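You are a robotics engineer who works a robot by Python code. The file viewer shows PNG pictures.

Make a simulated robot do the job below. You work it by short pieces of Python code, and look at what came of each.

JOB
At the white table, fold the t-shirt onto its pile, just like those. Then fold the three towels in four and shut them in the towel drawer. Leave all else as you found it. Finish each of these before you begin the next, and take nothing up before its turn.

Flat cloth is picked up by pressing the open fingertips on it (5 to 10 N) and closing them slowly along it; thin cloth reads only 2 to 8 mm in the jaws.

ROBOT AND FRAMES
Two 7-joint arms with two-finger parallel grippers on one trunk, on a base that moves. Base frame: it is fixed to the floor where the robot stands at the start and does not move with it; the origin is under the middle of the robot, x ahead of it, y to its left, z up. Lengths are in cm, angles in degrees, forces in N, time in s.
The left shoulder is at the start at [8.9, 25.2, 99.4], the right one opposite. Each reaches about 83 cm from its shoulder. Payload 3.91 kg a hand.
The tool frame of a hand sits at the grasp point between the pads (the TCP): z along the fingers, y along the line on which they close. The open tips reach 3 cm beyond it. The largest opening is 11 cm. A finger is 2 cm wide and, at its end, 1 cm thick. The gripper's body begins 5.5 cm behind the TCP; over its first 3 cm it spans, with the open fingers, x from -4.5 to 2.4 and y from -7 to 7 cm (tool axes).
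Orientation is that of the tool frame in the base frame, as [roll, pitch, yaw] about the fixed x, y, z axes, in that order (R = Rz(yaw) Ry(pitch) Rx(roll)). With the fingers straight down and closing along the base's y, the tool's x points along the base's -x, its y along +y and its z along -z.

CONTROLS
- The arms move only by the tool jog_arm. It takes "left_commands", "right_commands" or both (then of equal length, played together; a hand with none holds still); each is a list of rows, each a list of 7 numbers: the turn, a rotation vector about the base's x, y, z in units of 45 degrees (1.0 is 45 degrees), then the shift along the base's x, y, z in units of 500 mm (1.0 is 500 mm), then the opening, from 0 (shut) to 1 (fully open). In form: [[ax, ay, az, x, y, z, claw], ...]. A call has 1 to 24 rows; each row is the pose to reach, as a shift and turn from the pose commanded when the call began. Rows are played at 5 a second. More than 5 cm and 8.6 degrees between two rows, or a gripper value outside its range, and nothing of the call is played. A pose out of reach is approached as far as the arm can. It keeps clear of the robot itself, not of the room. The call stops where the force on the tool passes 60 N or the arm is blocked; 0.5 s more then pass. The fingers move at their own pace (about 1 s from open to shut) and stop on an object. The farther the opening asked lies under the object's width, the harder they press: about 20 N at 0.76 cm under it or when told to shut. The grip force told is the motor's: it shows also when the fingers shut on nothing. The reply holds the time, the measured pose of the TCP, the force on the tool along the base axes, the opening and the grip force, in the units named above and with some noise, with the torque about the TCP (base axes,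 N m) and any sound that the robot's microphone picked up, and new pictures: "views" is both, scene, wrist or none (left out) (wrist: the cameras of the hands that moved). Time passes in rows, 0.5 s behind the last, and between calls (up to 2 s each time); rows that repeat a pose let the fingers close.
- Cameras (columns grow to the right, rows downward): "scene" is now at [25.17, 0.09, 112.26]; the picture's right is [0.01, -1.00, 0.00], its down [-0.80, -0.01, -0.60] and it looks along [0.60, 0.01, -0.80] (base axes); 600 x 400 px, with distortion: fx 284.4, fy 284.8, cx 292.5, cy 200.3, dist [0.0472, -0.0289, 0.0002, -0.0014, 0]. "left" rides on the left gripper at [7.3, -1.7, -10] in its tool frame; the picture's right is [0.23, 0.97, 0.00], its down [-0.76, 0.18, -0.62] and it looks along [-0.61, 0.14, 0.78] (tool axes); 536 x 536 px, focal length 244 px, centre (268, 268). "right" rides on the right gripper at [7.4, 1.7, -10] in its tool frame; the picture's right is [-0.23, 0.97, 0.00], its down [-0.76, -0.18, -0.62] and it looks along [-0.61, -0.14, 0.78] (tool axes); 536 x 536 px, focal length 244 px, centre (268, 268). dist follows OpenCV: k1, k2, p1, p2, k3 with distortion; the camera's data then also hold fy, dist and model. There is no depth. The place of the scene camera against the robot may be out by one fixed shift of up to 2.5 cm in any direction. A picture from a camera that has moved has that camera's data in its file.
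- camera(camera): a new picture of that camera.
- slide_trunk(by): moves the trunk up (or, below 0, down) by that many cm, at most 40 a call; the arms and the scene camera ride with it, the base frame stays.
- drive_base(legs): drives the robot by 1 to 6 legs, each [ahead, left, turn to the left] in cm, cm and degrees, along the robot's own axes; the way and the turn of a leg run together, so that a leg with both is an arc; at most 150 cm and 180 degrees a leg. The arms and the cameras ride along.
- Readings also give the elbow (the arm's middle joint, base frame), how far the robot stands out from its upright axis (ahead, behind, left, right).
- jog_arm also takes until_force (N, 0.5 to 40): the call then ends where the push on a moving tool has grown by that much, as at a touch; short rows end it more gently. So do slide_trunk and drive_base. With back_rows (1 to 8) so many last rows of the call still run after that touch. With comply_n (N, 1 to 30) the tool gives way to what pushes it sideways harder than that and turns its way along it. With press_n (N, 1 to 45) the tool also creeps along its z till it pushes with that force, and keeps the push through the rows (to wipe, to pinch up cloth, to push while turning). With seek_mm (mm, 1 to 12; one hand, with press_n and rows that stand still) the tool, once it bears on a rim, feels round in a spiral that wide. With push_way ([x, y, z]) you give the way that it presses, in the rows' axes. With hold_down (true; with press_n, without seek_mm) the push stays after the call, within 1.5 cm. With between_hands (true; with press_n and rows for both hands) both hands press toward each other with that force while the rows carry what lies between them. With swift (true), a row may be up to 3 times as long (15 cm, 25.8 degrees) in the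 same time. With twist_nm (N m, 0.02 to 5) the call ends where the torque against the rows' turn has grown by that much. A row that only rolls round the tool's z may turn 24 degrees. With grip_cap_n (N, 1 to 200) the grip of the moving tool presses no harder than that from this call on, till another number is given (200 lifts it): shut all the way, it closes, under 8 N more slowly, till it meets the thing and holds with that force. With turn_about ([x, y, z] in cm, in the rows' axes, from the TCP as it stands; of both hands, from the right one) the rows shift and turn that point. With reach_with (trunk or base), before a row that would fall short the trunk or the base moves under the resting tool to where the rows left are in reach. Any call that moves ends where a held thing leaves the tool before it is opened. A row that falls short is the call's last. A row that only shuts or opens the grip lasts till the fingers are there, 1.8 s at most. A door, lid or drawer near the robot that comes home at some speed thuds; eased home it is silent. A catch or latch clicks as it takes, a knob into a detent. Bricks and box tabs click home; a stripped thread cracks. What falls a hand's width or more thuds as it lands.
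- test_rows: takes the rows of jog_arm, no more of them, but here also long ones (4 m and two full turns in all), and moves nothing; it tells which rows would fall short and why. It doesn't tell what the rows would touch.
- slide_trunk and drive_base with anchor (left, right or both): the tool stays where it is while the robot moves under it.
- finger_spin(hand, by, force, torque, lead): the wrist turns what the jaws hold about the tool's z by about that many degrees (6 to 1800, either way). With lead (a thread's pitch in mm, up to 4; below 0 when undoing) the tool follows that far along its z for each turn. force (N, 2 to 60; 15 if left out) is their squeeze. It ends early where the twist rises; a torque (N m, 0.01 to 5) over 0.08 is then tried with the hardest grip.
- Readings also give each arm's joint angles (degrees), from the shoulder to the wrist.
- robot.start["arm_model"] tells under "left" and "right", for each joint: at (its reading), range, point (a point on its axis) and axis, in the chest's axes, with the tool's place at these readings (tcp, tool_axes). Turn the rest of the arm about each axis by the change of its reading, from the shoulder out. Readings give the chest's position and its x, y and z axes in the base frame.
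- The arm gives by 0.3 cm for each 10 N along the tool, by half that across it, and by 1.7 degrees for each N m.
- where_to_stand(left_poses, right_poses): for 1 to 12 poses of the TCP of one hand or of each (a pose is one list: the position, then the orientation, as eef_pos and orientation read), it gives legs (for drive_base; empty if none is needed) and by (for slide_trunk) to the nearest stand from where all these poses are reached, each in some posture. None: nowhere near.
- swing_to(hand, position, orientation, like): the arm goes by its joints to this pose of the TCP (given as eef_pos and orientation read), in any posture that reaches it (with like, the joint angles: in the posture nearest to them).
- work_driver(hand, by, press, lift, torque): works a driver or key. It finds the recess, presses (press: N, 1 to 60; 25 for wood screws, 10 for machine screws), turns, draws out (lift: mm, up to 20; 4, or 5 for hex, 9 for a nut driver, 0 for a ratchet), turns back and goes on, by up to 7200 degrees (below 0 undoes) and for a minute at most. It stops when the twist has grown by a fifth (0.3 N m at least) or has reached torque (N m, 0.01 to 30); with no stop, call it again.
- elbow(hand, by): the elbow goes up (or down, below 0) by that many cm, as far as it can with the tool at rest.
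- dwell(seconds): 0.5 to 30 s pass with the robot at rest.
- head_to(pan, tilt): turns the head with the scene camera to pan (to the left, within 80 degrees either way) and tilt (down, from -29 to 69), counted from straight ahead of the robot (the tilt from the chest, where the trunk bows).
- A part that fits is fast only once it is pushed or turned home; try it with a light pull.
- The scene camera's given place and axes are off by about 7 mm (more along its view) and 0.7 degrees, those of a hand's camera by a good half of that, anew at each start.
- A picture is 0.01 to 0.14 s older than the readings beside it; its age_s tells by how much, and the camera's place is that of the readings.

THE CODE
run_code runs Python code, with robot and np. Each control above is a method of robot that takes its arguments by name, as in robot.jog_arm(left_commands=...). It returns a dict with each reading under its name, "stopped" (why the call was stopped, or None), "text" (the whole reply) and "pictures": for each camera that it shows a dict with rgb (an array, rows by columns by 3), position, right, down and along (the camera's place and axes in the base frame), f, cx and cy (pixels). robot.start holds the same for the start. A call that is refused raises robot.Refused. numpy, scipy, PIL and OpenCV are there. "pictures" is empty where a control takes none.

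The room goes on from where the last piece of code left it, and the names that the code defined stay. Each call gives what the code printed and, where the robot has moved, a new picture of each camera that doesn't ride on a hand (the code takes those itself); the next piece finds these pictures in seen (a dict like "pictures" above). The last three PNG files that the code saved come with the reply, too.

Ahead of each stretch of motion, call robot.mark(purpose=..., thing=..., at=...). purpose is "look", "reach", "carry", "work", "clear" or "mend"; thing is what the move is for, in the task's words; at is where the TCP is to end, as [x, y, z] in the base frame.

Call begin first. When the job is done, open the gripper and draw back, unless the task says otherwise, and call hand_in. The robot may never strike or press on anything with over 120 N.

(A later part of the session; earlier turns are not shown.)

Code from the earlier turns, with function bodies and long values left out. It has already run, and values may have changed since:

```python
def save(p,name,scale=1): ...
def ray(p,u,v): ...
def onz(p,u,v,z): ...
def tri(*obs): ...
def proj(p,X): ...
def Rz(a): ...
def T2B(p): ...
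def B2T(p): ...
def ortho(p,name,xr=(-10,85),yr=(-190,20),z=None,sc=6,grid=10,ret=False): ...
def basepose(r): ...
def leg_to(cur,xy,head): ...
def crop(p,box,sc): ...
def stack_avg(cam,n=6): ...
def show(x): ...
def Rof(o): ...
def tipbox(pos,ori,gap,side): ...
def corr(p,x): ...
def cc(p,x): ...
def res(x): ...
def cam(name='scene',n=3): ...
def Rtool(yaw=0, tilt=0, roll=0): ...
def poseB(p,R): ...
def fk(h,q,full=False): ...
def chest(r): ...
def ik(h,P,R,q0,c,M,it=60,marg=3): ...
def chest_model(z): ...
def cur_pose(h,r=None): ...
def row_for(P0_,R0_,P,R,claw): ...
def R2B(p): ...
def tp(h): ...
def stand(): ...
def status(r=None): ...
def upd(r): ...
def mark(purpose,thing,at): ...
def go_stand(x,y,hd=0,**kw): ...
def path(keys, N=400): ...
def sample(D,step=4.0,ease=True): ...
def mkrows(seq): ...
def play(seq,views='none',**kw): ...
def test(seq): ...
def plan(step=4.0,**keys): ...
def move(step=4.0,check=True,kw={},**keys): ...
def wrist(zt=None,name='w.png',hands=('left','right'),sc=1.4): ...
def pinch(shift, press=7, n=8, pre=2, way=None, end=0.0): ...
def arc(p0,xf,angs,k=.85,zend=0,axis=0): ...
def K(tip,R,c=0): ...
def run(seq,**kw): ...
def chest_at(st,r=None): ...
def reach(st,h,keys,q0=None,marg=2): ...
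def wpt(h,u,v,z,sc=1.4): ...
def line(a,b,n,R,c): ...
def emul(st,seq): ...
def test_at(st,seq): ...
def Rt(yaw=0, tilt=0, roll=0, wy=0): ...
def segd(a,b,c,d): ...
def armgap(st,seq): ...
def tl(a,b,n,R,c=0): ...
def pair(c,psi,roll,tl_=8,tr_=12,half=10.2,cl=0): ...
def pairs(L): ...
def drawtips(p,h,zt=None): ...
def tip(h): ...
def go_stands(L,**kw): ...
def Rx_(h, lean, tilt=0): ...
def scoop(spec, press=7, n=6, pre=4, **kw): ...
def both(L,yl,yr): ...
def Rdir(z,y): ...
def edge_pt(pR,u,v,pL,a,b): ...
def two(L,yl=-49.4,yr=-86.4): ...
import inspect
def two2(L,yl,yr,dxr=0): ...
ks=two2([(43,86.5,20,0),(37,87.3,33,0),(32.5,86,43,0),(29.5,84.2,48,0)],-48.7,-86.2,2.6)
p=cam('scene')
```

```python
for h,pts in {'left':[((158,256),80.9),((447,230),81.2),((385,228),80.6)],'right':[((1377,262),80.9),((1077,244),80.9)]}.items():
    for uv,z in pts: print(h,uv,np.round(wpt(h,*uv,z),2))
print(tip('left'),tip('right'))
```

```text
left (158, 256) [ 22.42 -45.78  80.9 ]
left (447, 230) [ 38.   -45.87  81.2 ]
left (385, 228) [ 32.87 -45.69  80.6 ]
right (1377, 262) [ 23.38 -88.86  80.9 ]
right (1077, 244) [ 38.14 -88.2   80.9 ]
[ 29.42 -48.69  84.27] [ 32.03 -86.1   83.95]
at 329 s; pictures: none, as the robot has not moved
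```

```python
mark('work','green towel: first fold, edge onto edge',[23.8,-48.7,84.1])
r=move(step=1.5,left=[K([26.1,-48.7,82.3],Rx_('left',52),0)],right=[K([28.4,-86.2,81.9],Rx_('right',52),0)])
status()
p=cam('scene');ortho(p,'o.png',(10,55),(-97,-37),80.8,15,5)
wrist(None,'w.png')
```

```text
4 rows; every row is in reach
>> ["left joints allow a turn about the tool's z of: [210.0, -260.0]", "right joints allow a turn about the tool's z of: [260.0, -220.0]"]
l p [ 23.78 -48.74  84.11] zdir [ 0.79 -0.   -0.61] ydir [ 0.61 -0.    0.79] F [-1.3  -1.17  0.  ] gap 0.43 gf 19.6 q [120.2, 55.0, -107.7, 140.3, 20.2, -80.7, 7.1]
r p [ 26.07 -86.26  83.68] zdir [ 0.79  0.01 -0.61] ydir [-0.61  0.   -0.79] F [ 0.06 -0.36  1.2 ] gap 0.32 gf 20.3 q [121.5, 44.4, -108.3, 134.1, 22.8, -83.3, 11.5]
t 330.6 stand [-24.77 -69.82   0.12] chestz 105.76 stopped None {}
at 331 s; pictures: scene, o.png, w.png
```

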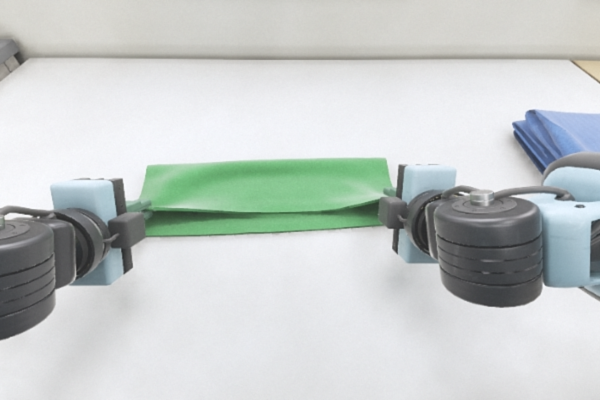

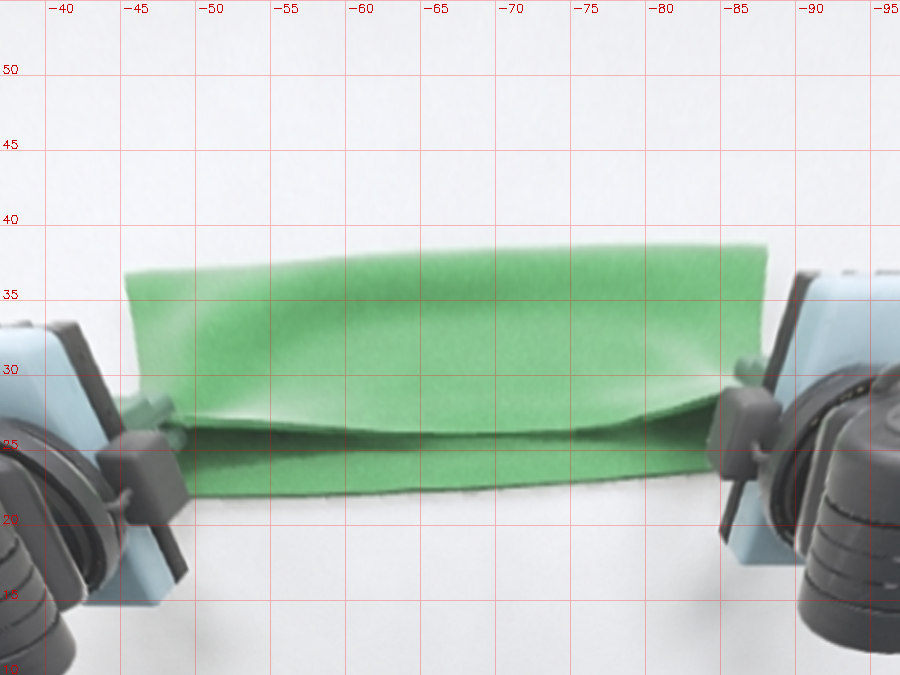

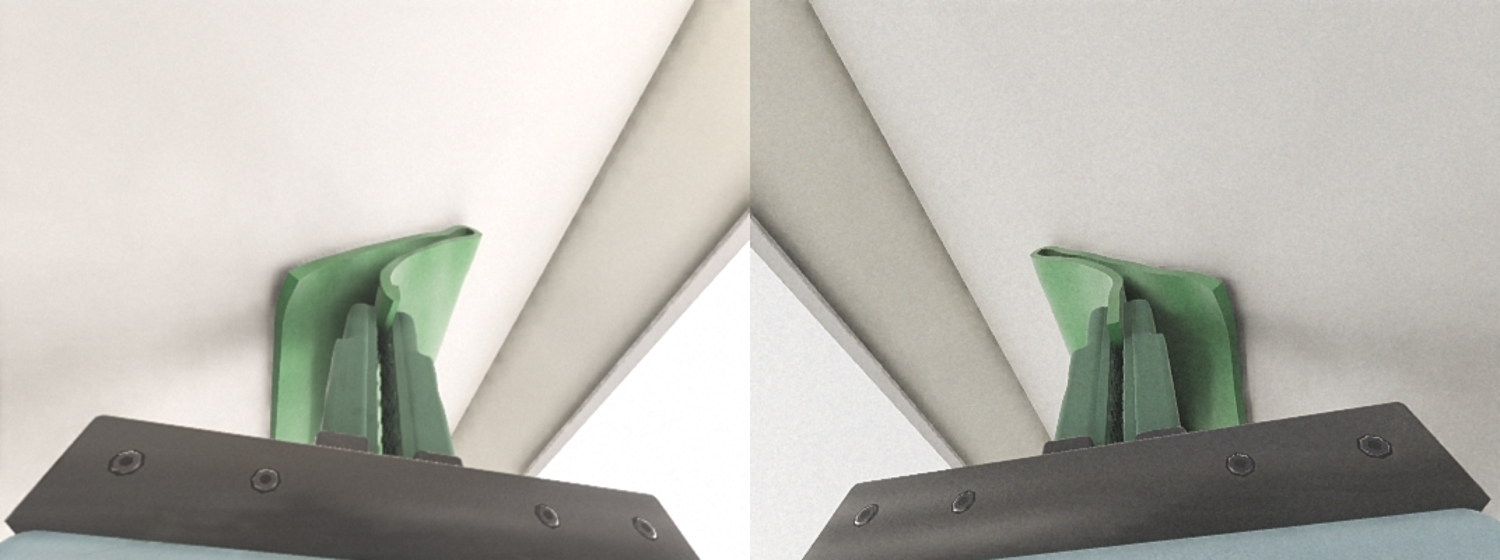

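```python
for h,pts in {'left':[((288,272),80.9),((480,234),81.0)],'right':[((1224,283),80.9),((1032,255),80.9)]}.items():
    for uv,z in pts: print(h,uv,np.round(wpt(h,*uv,z),2))
for z in (80.4,):
  for uv in [(147,165),(265,160),(386,158)]:
    print(uv,np.round(B2T(onz(p,*uv,81.2)),2))
  for uv in [(160,236),(265,233),(375,226)]:
    print(uv,np.round(B2T(onz(p,*uv,80.4)),2))
```

```text
left (288, 272) [ 21.97 -45.66  80.9 ]
left (480, 234) [ 37.42 -45.94  81.  ]
right (1224, 283) [ 22.93 -89.04  80.9 ]
right (1032, 255) [ 37.91 -87.88  80.9 ]
(147, 165) [ 36.27 -45.58  81.2 ]
(265, 160) [ 37.6  -66.08  81.2 ]
(386, 158) [ 38.04 -88.07  81.2 ]
(160, 236) [ 22.09 -51.56  80.4 ]
(265, 233) [ 22.47 -66.81  80.4 ]
(375, 226) [ 23.64 -83.45  80.4 ]
at 331 s; pictures: none, as the robot has not moved
```

```python
ks=dict(left=[K([24.9,-48.7,82.1],Rx_('left',50),0)],right=[K([27.0,-86.2,81.7],Rx_('right',50),0)])
r=move(step=1.5,**ks)
mark('clear','green towel',[18,-47,89])
def rel(h,x,y,z,dy):
    return [K([x,y,z+0.25],Rx_(h,49),0.1),K([x,y,z+0.5],Rx_(h,48),0.2),K([x,y,z+0.5],Rx_(h,48),0.2),K([x-1.5,y,z+0.5],Rx_(h,45),0.2),K([x-3,y,z+0.6],Rx_(h,41),0.2),K([x-4.5,y,z+0.9],Rx_(h,36),0.2),K([x-5.5,y+dy*.3,z+2.5],Rx_(h,29),0.2),K([x-5.5,y+dy,z+5],Rx_(h,22),0.25)]
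seq=dict(left=rel('left',24.9,-48.7,82.1,1.5),right=rel('right',27.0,-86.2,81.7,-1.5))
if r: r=run(seq)
status()
p=cam('scene');ortho(p,'o.png',(10,55),(-97,-37),80.8,15,5)
wrist(None,'w.png')
```

```text
1 rows; every row is in reach
>> ["left joints allow a turn about the tool's z of: [210.0, -260.0]", "right joints allow a turn about the tool's z of: [260.0, -220.0]"]
8 rows; left hand would fall short: row 5, 6 (row 5: joint 4 at its end (1 is at the shoulder); short by 0.6 cm and 1.0 degrees; another posture of the arm reaches the last pose; with reach_with the robot looks for a place from which the rows are in reach)
NOT RUN
l p [ 22.58 -48.64  84.03] zdir [ 0.76 -0.   -0.65] ydir [ 0.65 -0.    0.76] F [-1.19 -1.66 -0.1 ] gap 0.43 gf 20.1 q [120.5, 55.5, -107.2, 141.9, 23.1, -81.6, 6.7]
r p [ 24.71 -86.14  83.63] zdir [ 0.76 -0.01 -0.65] ydir [-0.65 -0.   -0.76] F [-0.08 -0.18  1.1 ] gap 0.32 gf 19.9 q [121.6, 44.1, -107.6, 135.9, 25.7, -85.4, 11.5]
t 331.2 stand [-24.77 -69.82   0.12] chestz 105.76 stopped None {}
at 331 s; pictures: scene, o.png, w.png
```

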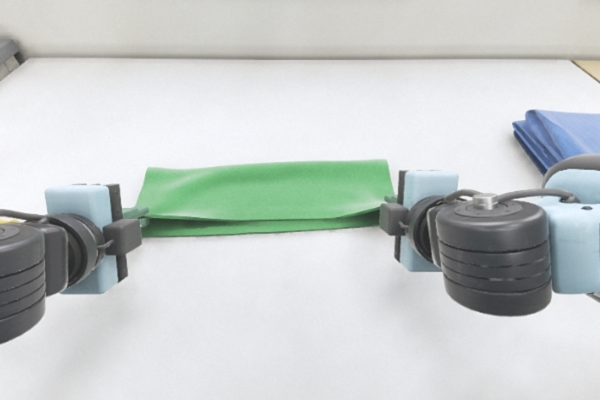

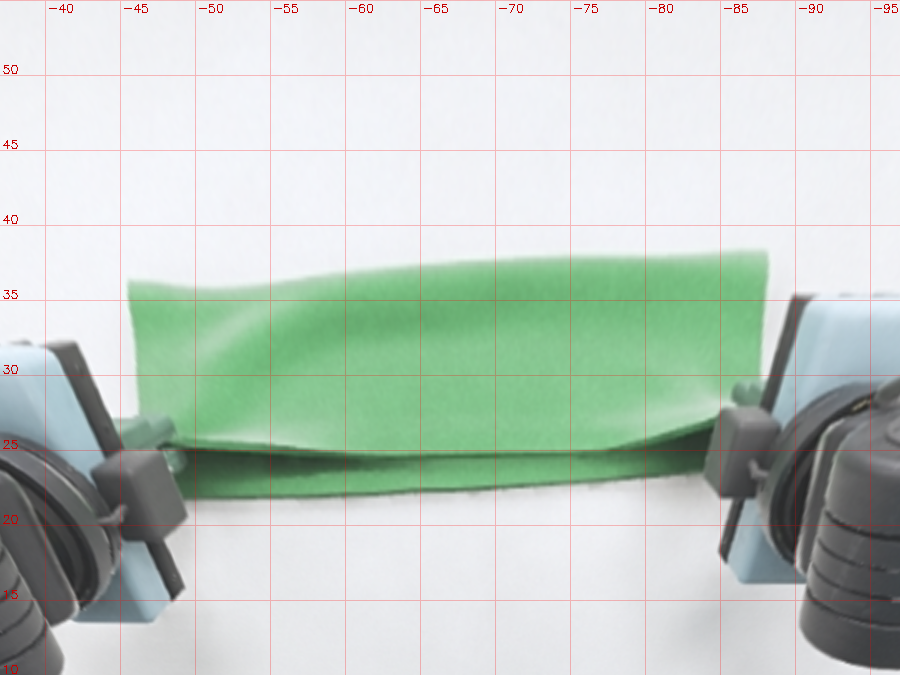

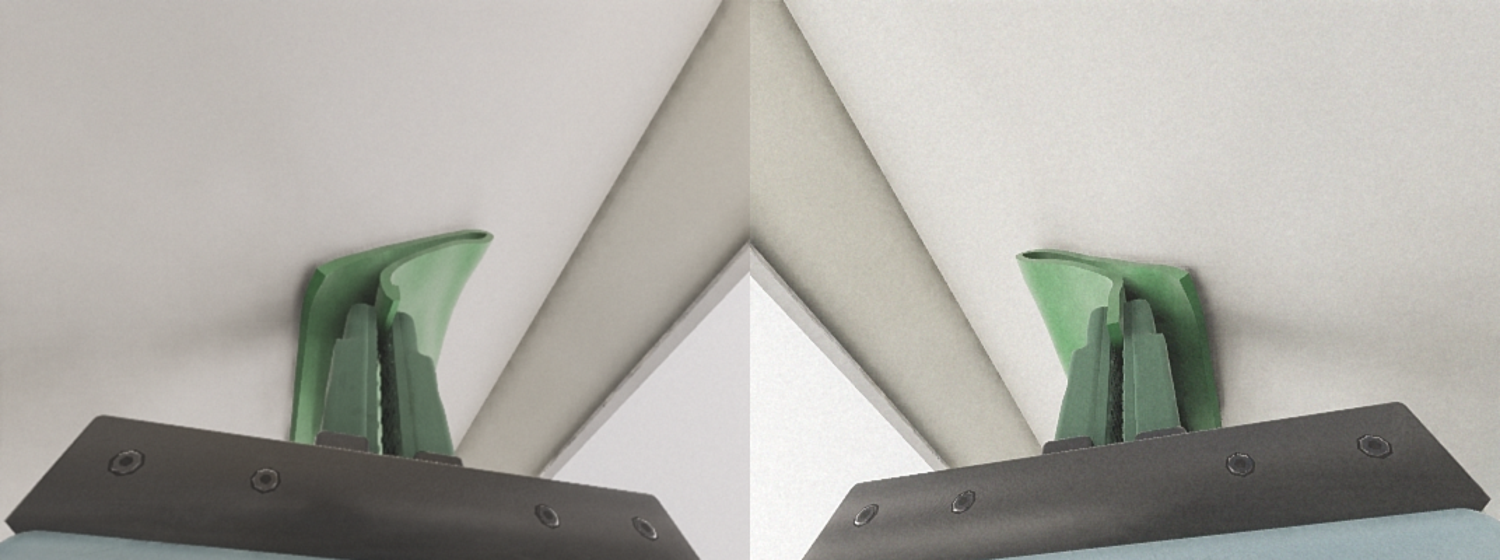

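```python
mark('clear','green towel',[17.5,-48.7,84.6])
def rel(h,x,y,z):
    return [K([x,y,z+0.25],Rx_(h,49),0.1),K([x,y,z+0.5],Rx_(h,48),0.2),K([x,y,z+0.5],Rx_(h,48),0.2)]
r=run(dict(left=rel('left',24.9,-48.7,82.1),right=rel('right',27.0,-86.2,81.7)))
if r:
    s_=stand(); go_stand(s_[0]-5.5,s_[1],s_[2])
status()
p=cam('scene');ortho(p,'o.png',(10,55),(-97,-37),80.8,15,5)
wrist(None,'w.png')
```

```text
3 rows; every row is in reach
>> ["left joints allow a turn about the tool's z of: [200.0, -270.0]", "right joints allow a turn about the tool's z of: [260.0, -210.0]"]
l p [ 17.27 -48.66  84.66] zdir [ 0.74  0.   -0.67] ydir [0.67 0.   0.74] F [-1.71 -0.87  0.5 ] gap 2.16 gf 0.0 q [122.9, 55.4, -107.1, 141.5, 27.5, -80.9, 6.0]
r p [ 19.39 -86.26  84.28] zdir [ 0.74  0.   -0.67] ydir [-0.67 -0.   -0.74] F [-0.12 -0.27  1.2 ] gap 2.2 gf 0.1 q [122.8, 45.0, -106.4, 135.8, 29.4, -83.9, 9.8]
t 333.2 stand [-30.2  -69.78   0.32] chestz 105.73 stopped None {}
at 333 s; pictures: scene, o.png, w.png
```

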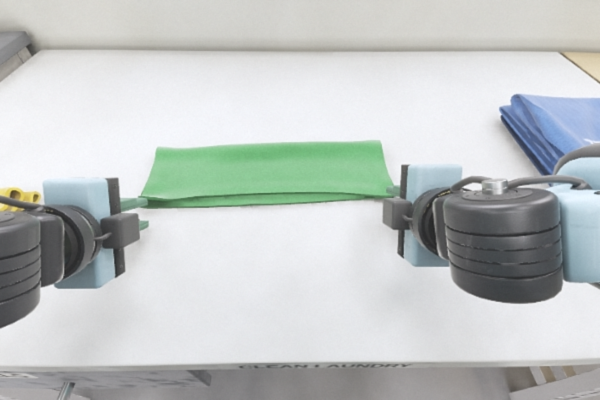

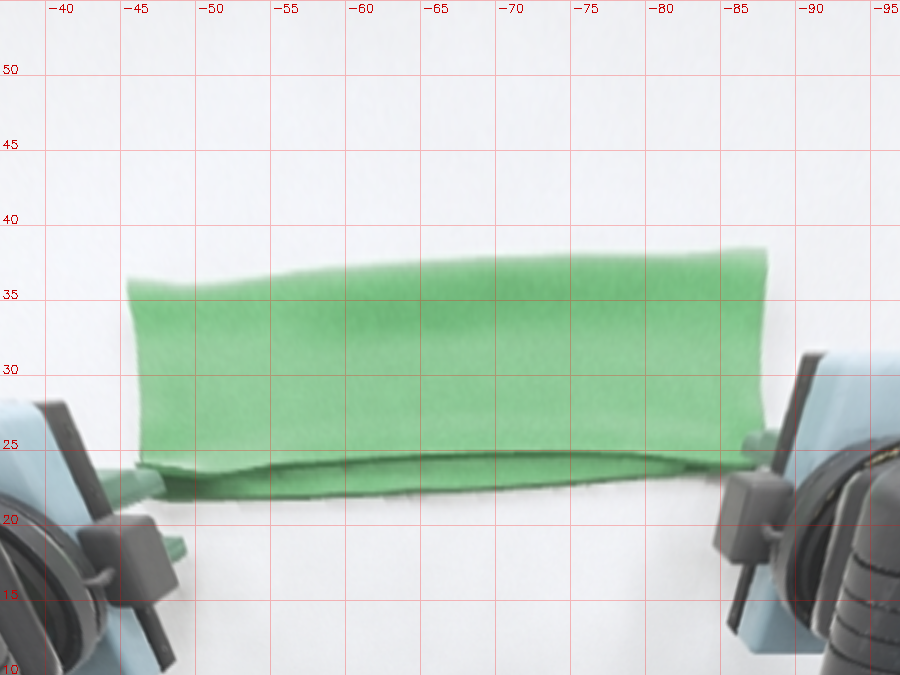

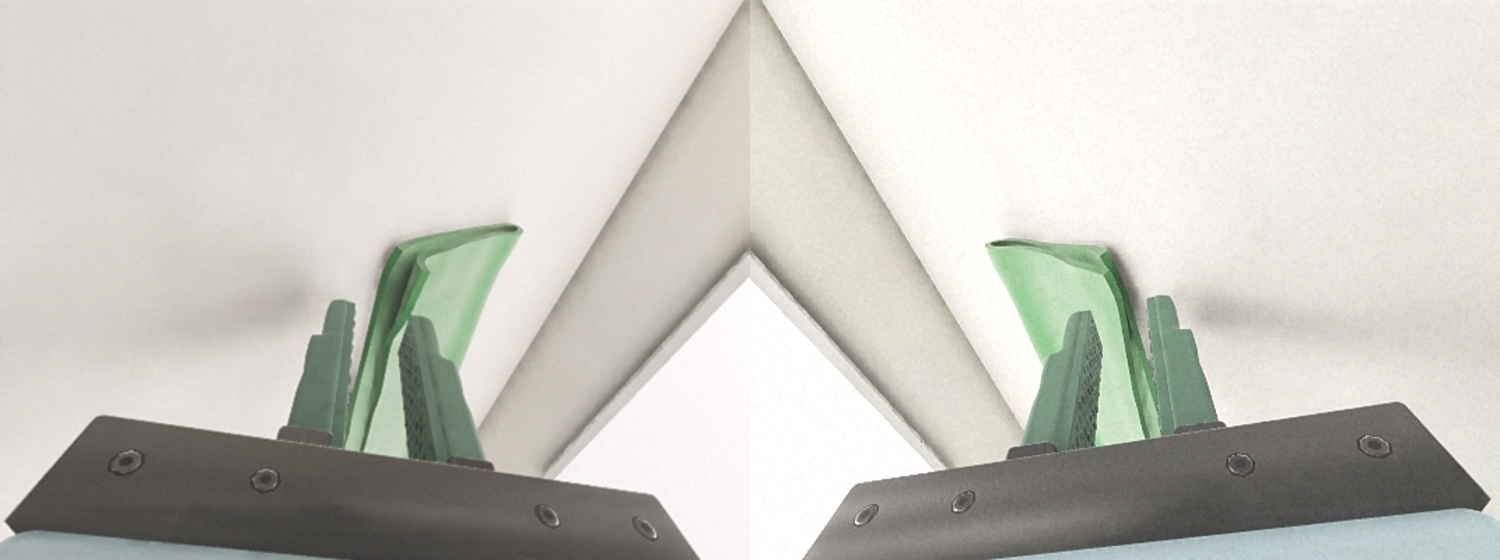

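```python
ks=dict(left=[K([21,-50,88],Rx_('left',30),0.3),K([24.5,-62,91],Rt(-45,8,0),0.38),K([25.5,-73.8,87],Rt(0,0,6),0.38)],
        right=[K([22,-87,88],Rx_('right',35),0.2),K([19,-93,94],Rx_('right',20),0.2),K([16,-97,97],Rx_('right',10),0.2)])
seq=plan(4,**ks);test(seq)
fold=[K([30.7,-87,81],Rt(0,0,6),0),K([30.7,-82,88],Rt(0,0,-10),0),K([30.3,-70,92],Rt(0,0,-25),0),K([29.5,-58,88],Rt(0,0,-45),0),K([29,-50,83],Rt(0,0,-55),0),K([29,-43,84],Rt(0,0,-55),0.2)]
print(emul((-25,-83,0),{'left':fold}) is None)
```

```text
16 rows; every row is in reach
False
at 333 s; pictures: scene
```

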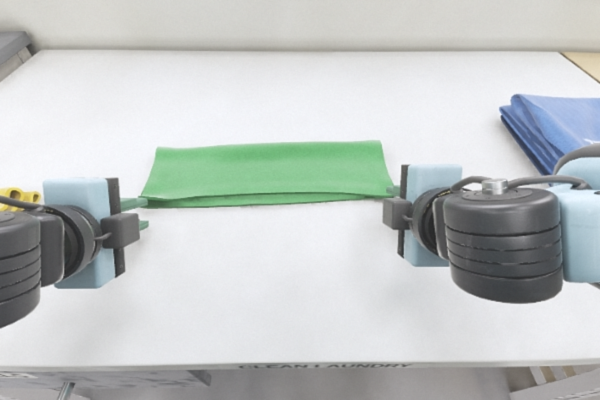

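```python
for st in [(-25,-83,0),(-25,-80,0),(-25,-77,0)]:
    e=emul(np.array(st,float),{'left':fold})
    pre=seq['left'][::3]
    rr=seq['right'][::3]
    s2={'left':pre+e['left'],'right':rr+[seq['right'][-1]]*len(fold)}
    print(st,robot.test_rows(**mkrows(s2))['text'][:300])
```

```text
(-25, -83, 0) every row is in reach
(-25, -80, 0) every row is in reach
(-25, -77, 0) every row is in reach
at 333 s; pictures: scene
```

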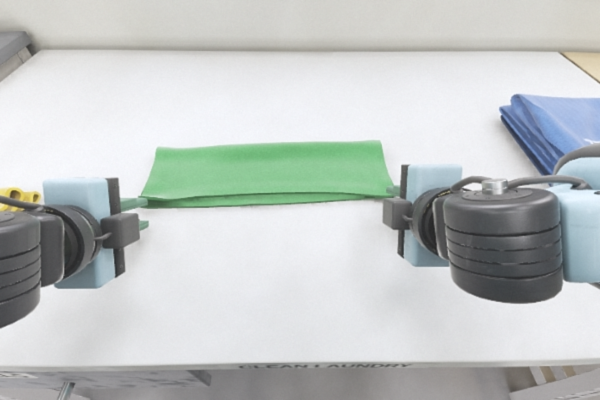

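```python
mark('reach','green towel: right end',[30.5,-86.9,89])
ks=dict(left=[K([21,-50,88],Rx_('left',30),0.3),K([25,-63,91],Rt(-45,8,0),0.38),K([26.3,-76.6,86],Rt(0,0,6),0.38)],
        right=[K([22,-87,88],Rx_('right',35),0.2),K([19,-94,94],Rx_('right',20),0.2),K([16,-99,97],Rx_('right',10),0.2)])
r=move(step=4,**ks)
if r: go_stand(-26,-80,0.3)
status()
p=cam('scene');ortho(p,'o.png',(10,55),(-97,-37),80.8,15,5)
wrist(80.6,'w.png',hands=('left',),sc=2)
```

```text
16 rows; every row is in reach
>> ["left joints allow a turn about the tool's z of: [230.0, -110.0]", "right joints allow a turn about the tool's z of: [200.0, -140.0]"]
l p [ 30.51 -87.26  88.91] zdir [ 0.    0.11 -0.99] ydir [0.   0.99 0.11] F [-0.03 -0.31 -0.4 ] gap 4.14 gf 0.0 q [129.7, -9.2, -95.0, 55.0, 96.0, -94.1, 63.3]
r p [  19.77 -109.32   99.88] zdir [ 0.17  0.   -0.99] ydir [-0.99 -0.   -0.17] F [-0.36 -0.06 -0.1 ] gap 2.2 gf 0.1 q [145.0, 63.0, -89.5, 120.0, 100.3, -96.8, -32.1]
t 338.8 stand [-26.06 -80.58   0.12] chestz 105.72 stopped None {}
at 339 s; pictures: scene, o.png, w.png
```

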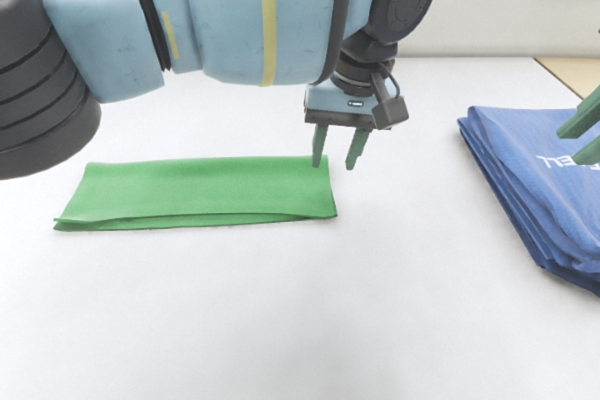

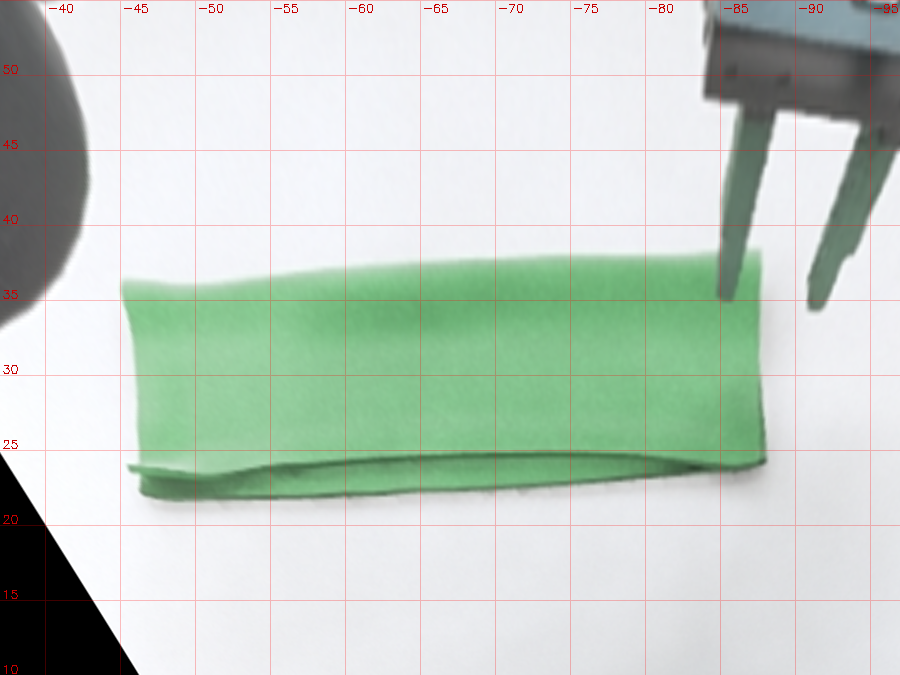

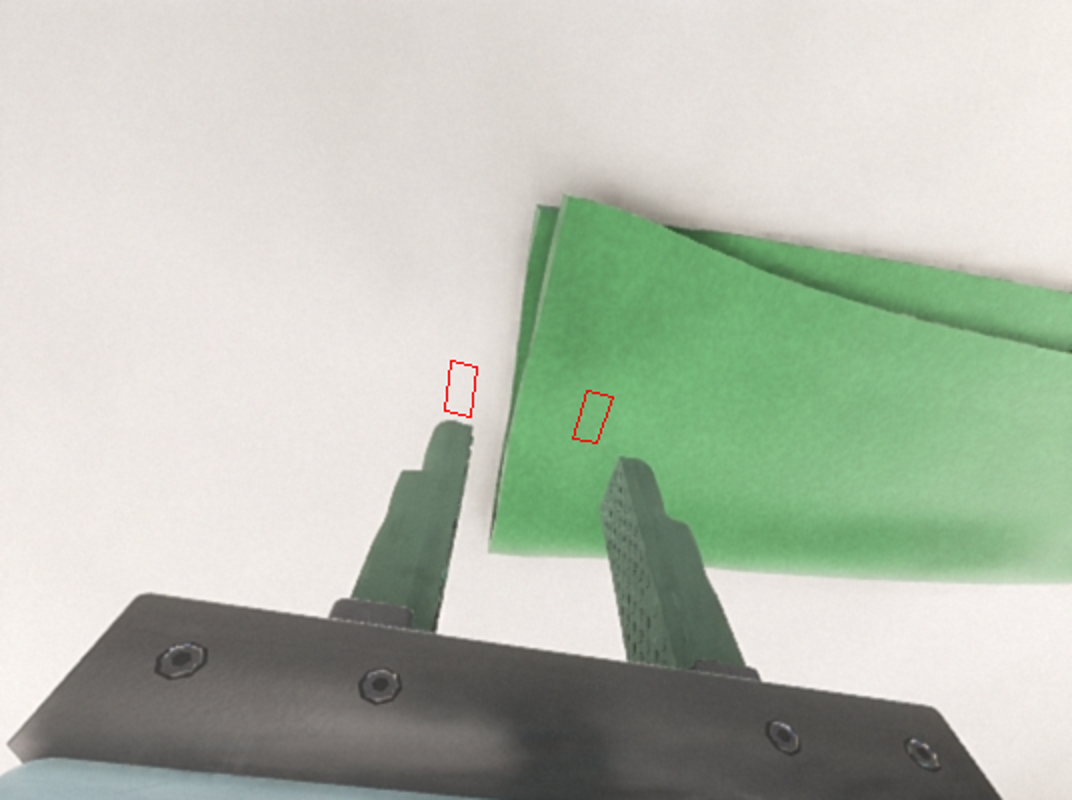

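```python
print(np.round(wpt('left',512,395,80.5,2),2))
R=Rt(0,0,6)
r=move(step=2.5,left=[K([30.1,-85.85,81.2],R,0.38)])
mark('work','green towel: pinch right end',[30.1,-84.4,83.7])
r=scoop({'left':([0,1.5,0],Rt(0,0,0))},press=7)
status()
wrist(None,'w.png',hands=('left',),sc=2)
```

```text
[ 30.44 -87.54  80.5 ]
2 rows; every row is in reach
>> ["left joints allow a turn about the tool's z of: [230.0, -110.0]"]
>> ["left joints allow a turn about the tool's z of: [230.0, -100.0]"]
l p [ 30.08 -84.5   83.72] zdir [ 0. -0. -1.] ydir [ 0.  1. -0.] F [ 0.02 -2.86  8.6 ] gap 1.15 gf 20.1 q [123.7, 0.5, -94.4, 67.7, 92.0, -85.9, 66.7]
r p [  19.72 -109.31   99.93] zdir [ 0.17  0.   -0.98] ydir [-0.98 -0.   -0.17] F [-0.27  0.12  0.  ] gap 2.2 gf 0.0 q [145.0, 63.0, -89.5, 120.0, 100.3, -96.8, -32.1]
t 342.0 stand [-26.05 -80.61   0.12] chestz 105.73 stopped None {}
at 342 s; pictures: scene, w.png
```

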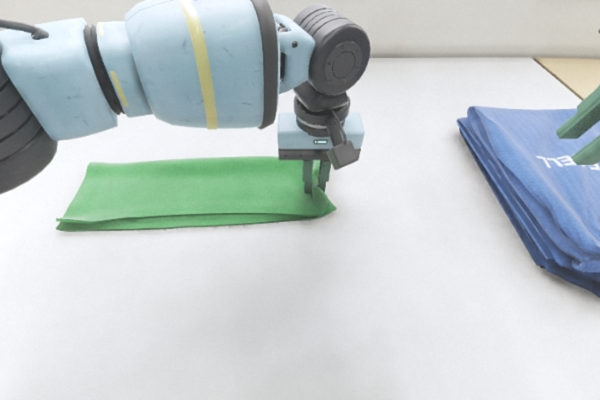

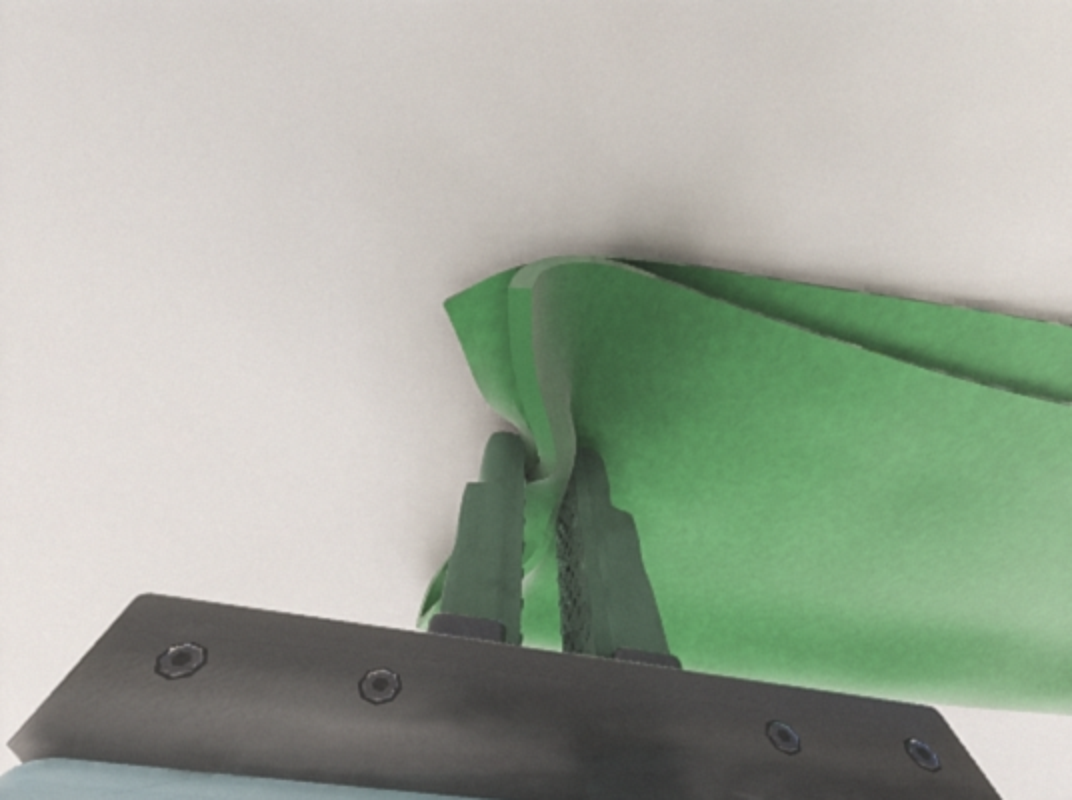

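```python
mark('work','green towel: second fold',[28.3,-48,84.5])
r=move(step=2.2,left=[K([30.1,-82.5,85.5],Rt(0,0,-8),0),K([29.8,-77,89.5],Rt(1,0,-20),0),K([29.4,-69,91],Rt(2,0,-33),0)])
status()
p=cam('scene')
wrist(None,'w.png',hands=('left',),sc=2)
```

```text
11 rows; every row is in reach
>> ["left joints allow a turn about the tool's z of: [220.0, -120.0]"]
l p [ 29.36 -67.21  93.1 ] zdir [ 0.01 -0.54 -0.84] ydir [-0.03  0.84 -0.54] F [-0.51 -0.65  0.6 ] gap 1.15 gf 19.6 q [118.5, 42.0, -75.8, 95.7, 106.7, -74.6, 53.9]
r p [  19.76 -109.33   99.92] zdir [ 0.17  0.   -0.98] ydir [-0.98 -0.   -0.17] F [-0.22 -0.01 -0.1 ] gap 2.2 gf 0.0 q [145.0, 63.0, -89.5, 120.0, 100.3, -96.8, -32.1]
t 344.6 stand [-26.05 -80.62   0.12] chestz 105.69 stopped None {}
at 345 s; pictures: scene, w.png
```

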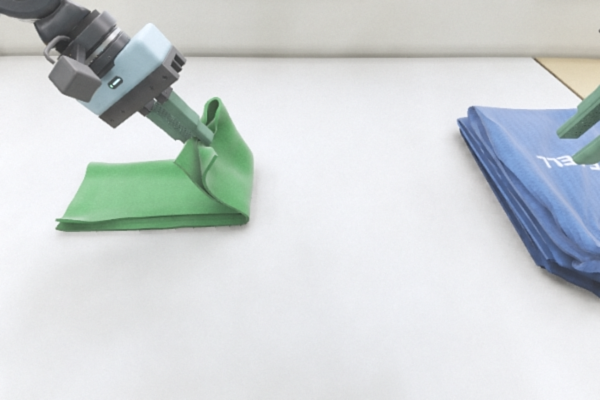

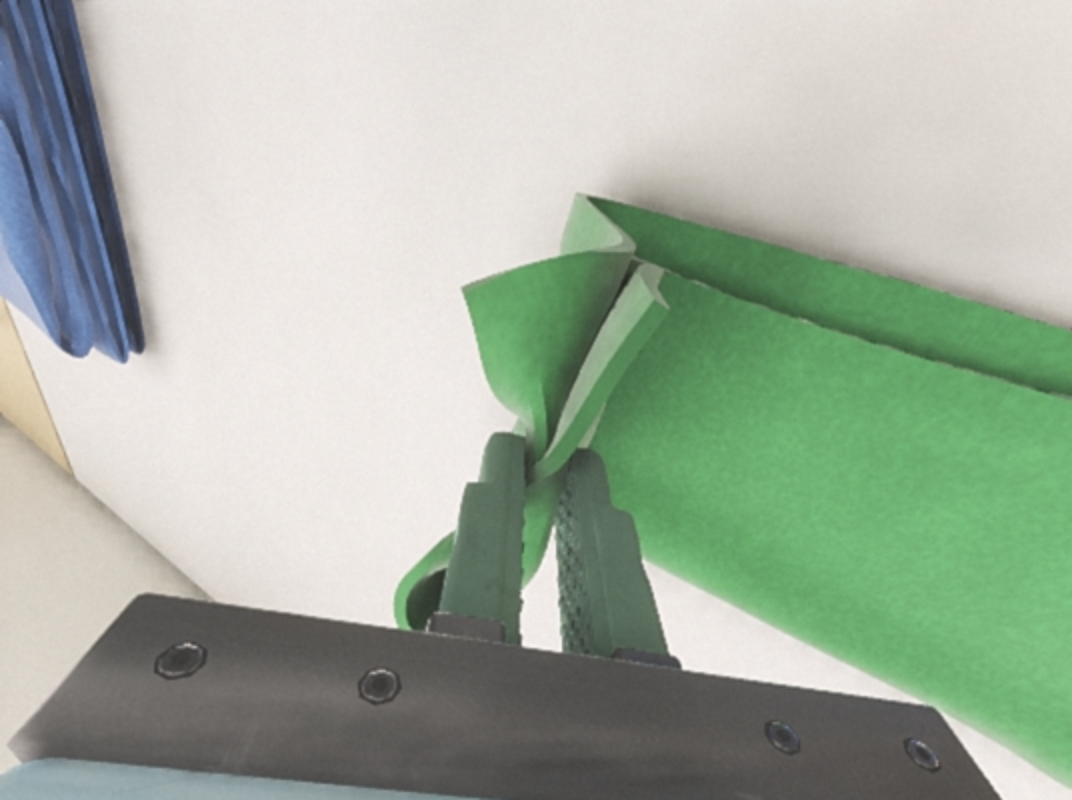

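```python
r=move(step=2.2,left=[K([29,-60,89.3],Rt(3,0,-45),0),K([28.5,-53,85.8],Rt(4,0,-54),0)])
status()
p=cam('scene');ortho(p,'o.png',(10,55),(-87,-32),81,15,5)
wrist(None,'w.png',hands=('left',),sc=2)
```

```text
10 rows; every row is in reach
>> ["left joints allow a turn about the tool's z of: [200.0, -160.0]"]
l p [ 28.34 -50.57  87.63] zdir [ 0.06 -0.81 -0.59] ydir [-0.05  0.59 -0.81] F [-1.14 -0.58  0.9 ] gap 1.15 gf 19.8 q [97.5, 63.7, -64.6, 89.0, 129.4, -70.3, 18.1]
r p [  19.77 -109.32   99.91] zdir [ 0.17  0.   -0.99] ydir [-0.99 -0.   -0.17] F [-0.45 -0.02  0.1 ] gap 2.2 gf 0.0 q [145.0, 63.0, -89.5, 120.0, 100.3, -96.8, -32.1]
t 347.4 stand [-26.05 -80.61   0.12] chestz 105.72 stopped None {}
at 348 s; pictures: scene, o.png, w.png
```

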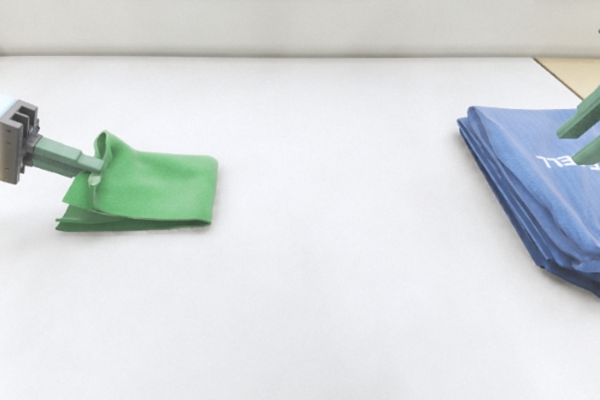

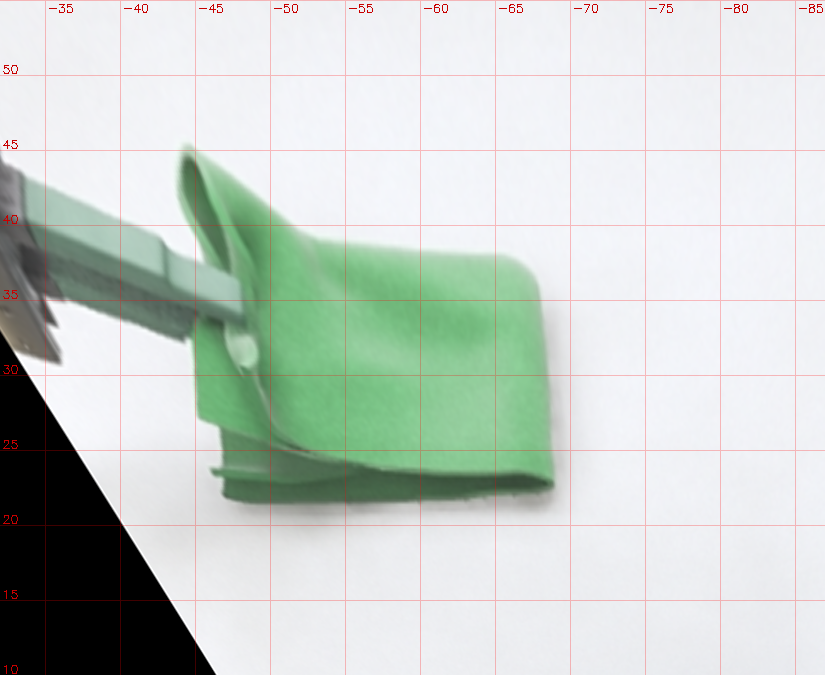

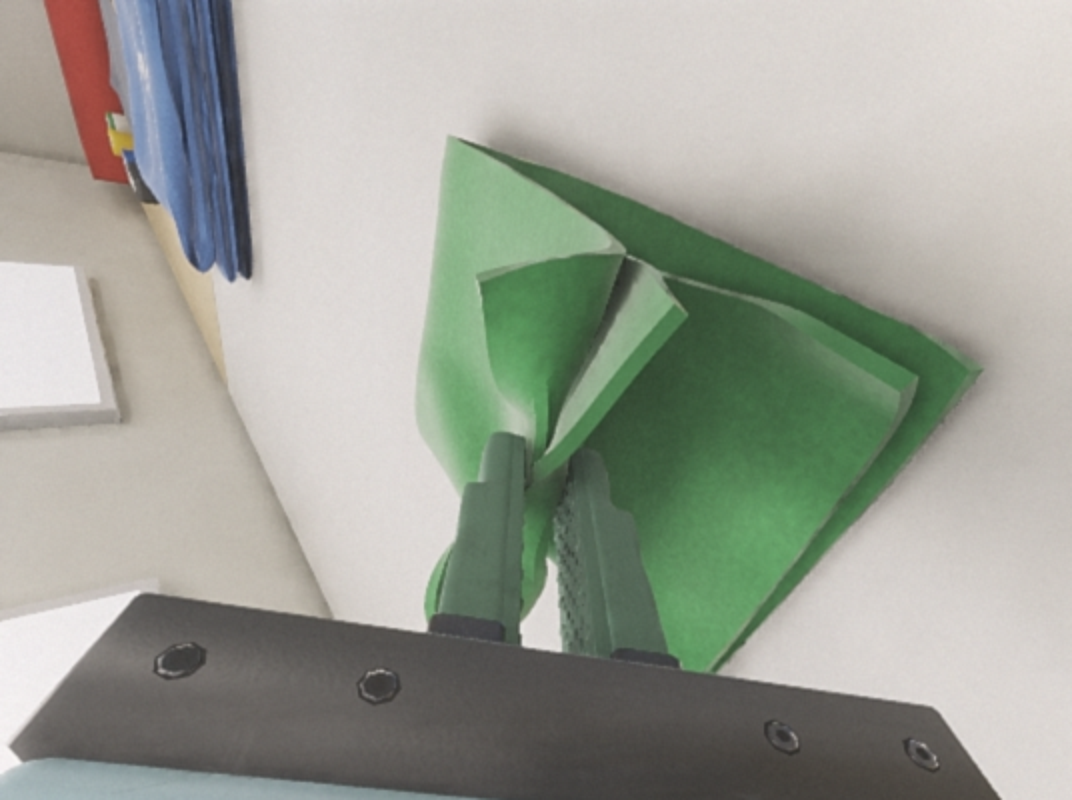

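```python
R=Rt(4,0,-58)
r=move(step=1.5,left=[K([28.2,-50.0,83.2],R,0)])
status()
p=cam('scene');ortho(p,'o.png',(10,55),(-87,-32),81,15,5)
wrist(None,'w.png',hands=('left',),sc=2)
```

```text
4 rows; every row is in reach
>> ["left joints allow a turn about the tool's z of: [190.0, -170.0]"]
l p [ 28.01 -47.47  84.74] zdir [ 0.06 -0.85 -0.53] ydir [-0.04  0.53 -0.85] F [-1.08 -0.94  0.9 ] gap 1.15 gf 19.6 q [91.7, 64.7, -62.7, 83.5, 134.6, -71.8, 8.1]
r p [  19.77 -109.31   99.91] zdir [ 0.17  0.   -0.99] ydir [-0.99 -0.   -0.17] F [-0.4  -0.15  0.  ] gap 2.2 gf 0.1 q [145.0, 63.0, -89.5, 120.0, 100.3, -96.8, -32.1]
t 348.8 stand [-26.05 -80.61   0.12] chestz 105.72 stopped None {}
at 349 s; pictures: scene, o.png, w.png
```

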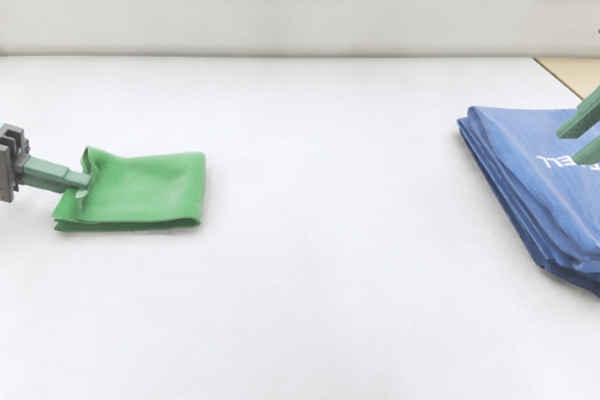

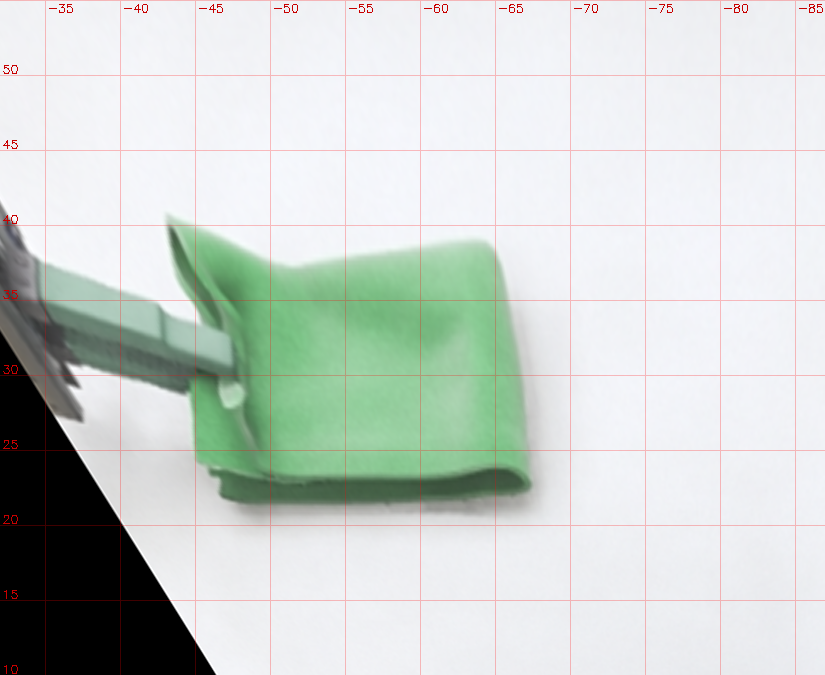

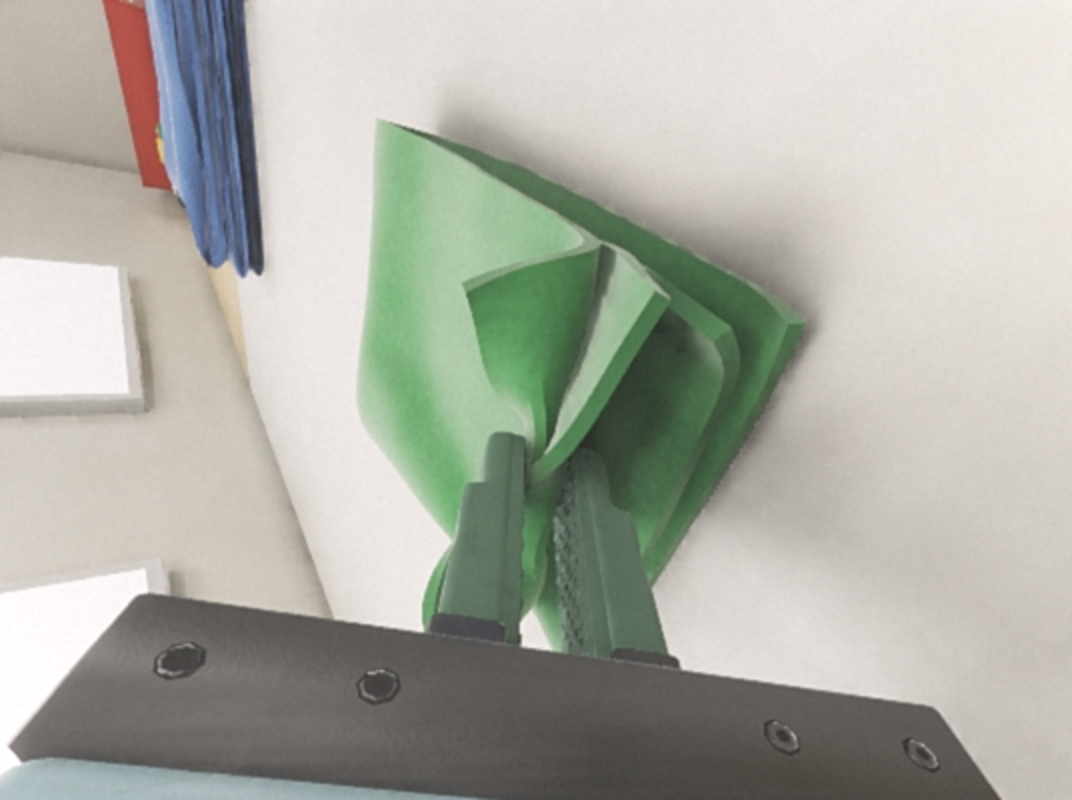

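```python
mark('clear','green towel',[27.5,-39,89])
R=Rt(4,0,-58)
seq={'left':[K([28.2,-50,83.35],R,0.16),K([28.2,-50,83.5],R,0.26),K([28.2,-50,83.5],R,0.26)]+tl([28.2,-50,83.5],[27.8,-43.5,83.6],4,R,0.26)+[K([27.8,-42,85],Rt(3,0,-54),0.26),K([27.8,-41.5,88],Rt(2,0,-47),0.26)]}
r=run(seq)
status()
p=cam('scene');ortho(p,'o.png',(10,55),(-87,-32),81,15,5)
wrist(None,'w.png',hands=('left',),sc=2)
```

```text
9 rows; every row is in reach
>> ["left joints allow a turn about the tool's z of: [180.0, -170.0]"]
l p [ 27.69 -39.29  90.05] zdir [ 0.03 -0.73 -0.68] ydir [-0.02  0.68 -0.73] F [-0.7  -0.34  0.9 ] gap 2.84 gf 0.0 q [101.7, 67.5, -62.2, 76.2, 126.7, -87.8, 9.3]
r p [  19.76 -109.31   99.91] zdir [ 0.17  0.   -0.99] ydir [-0.99 -0.   -0.17] F [-0.31  0.03 -0.1 ] gap 2.2 gf 0.1 q [144.9, 63.0, -89.6, 120.0, 100.2, -96.7, -32.1]
t 351.0 stand [-26.05 -80.62   0.12] chestz 105.8 stopped None {}
at 351 s; pictures: scene, o.png, w.png
```

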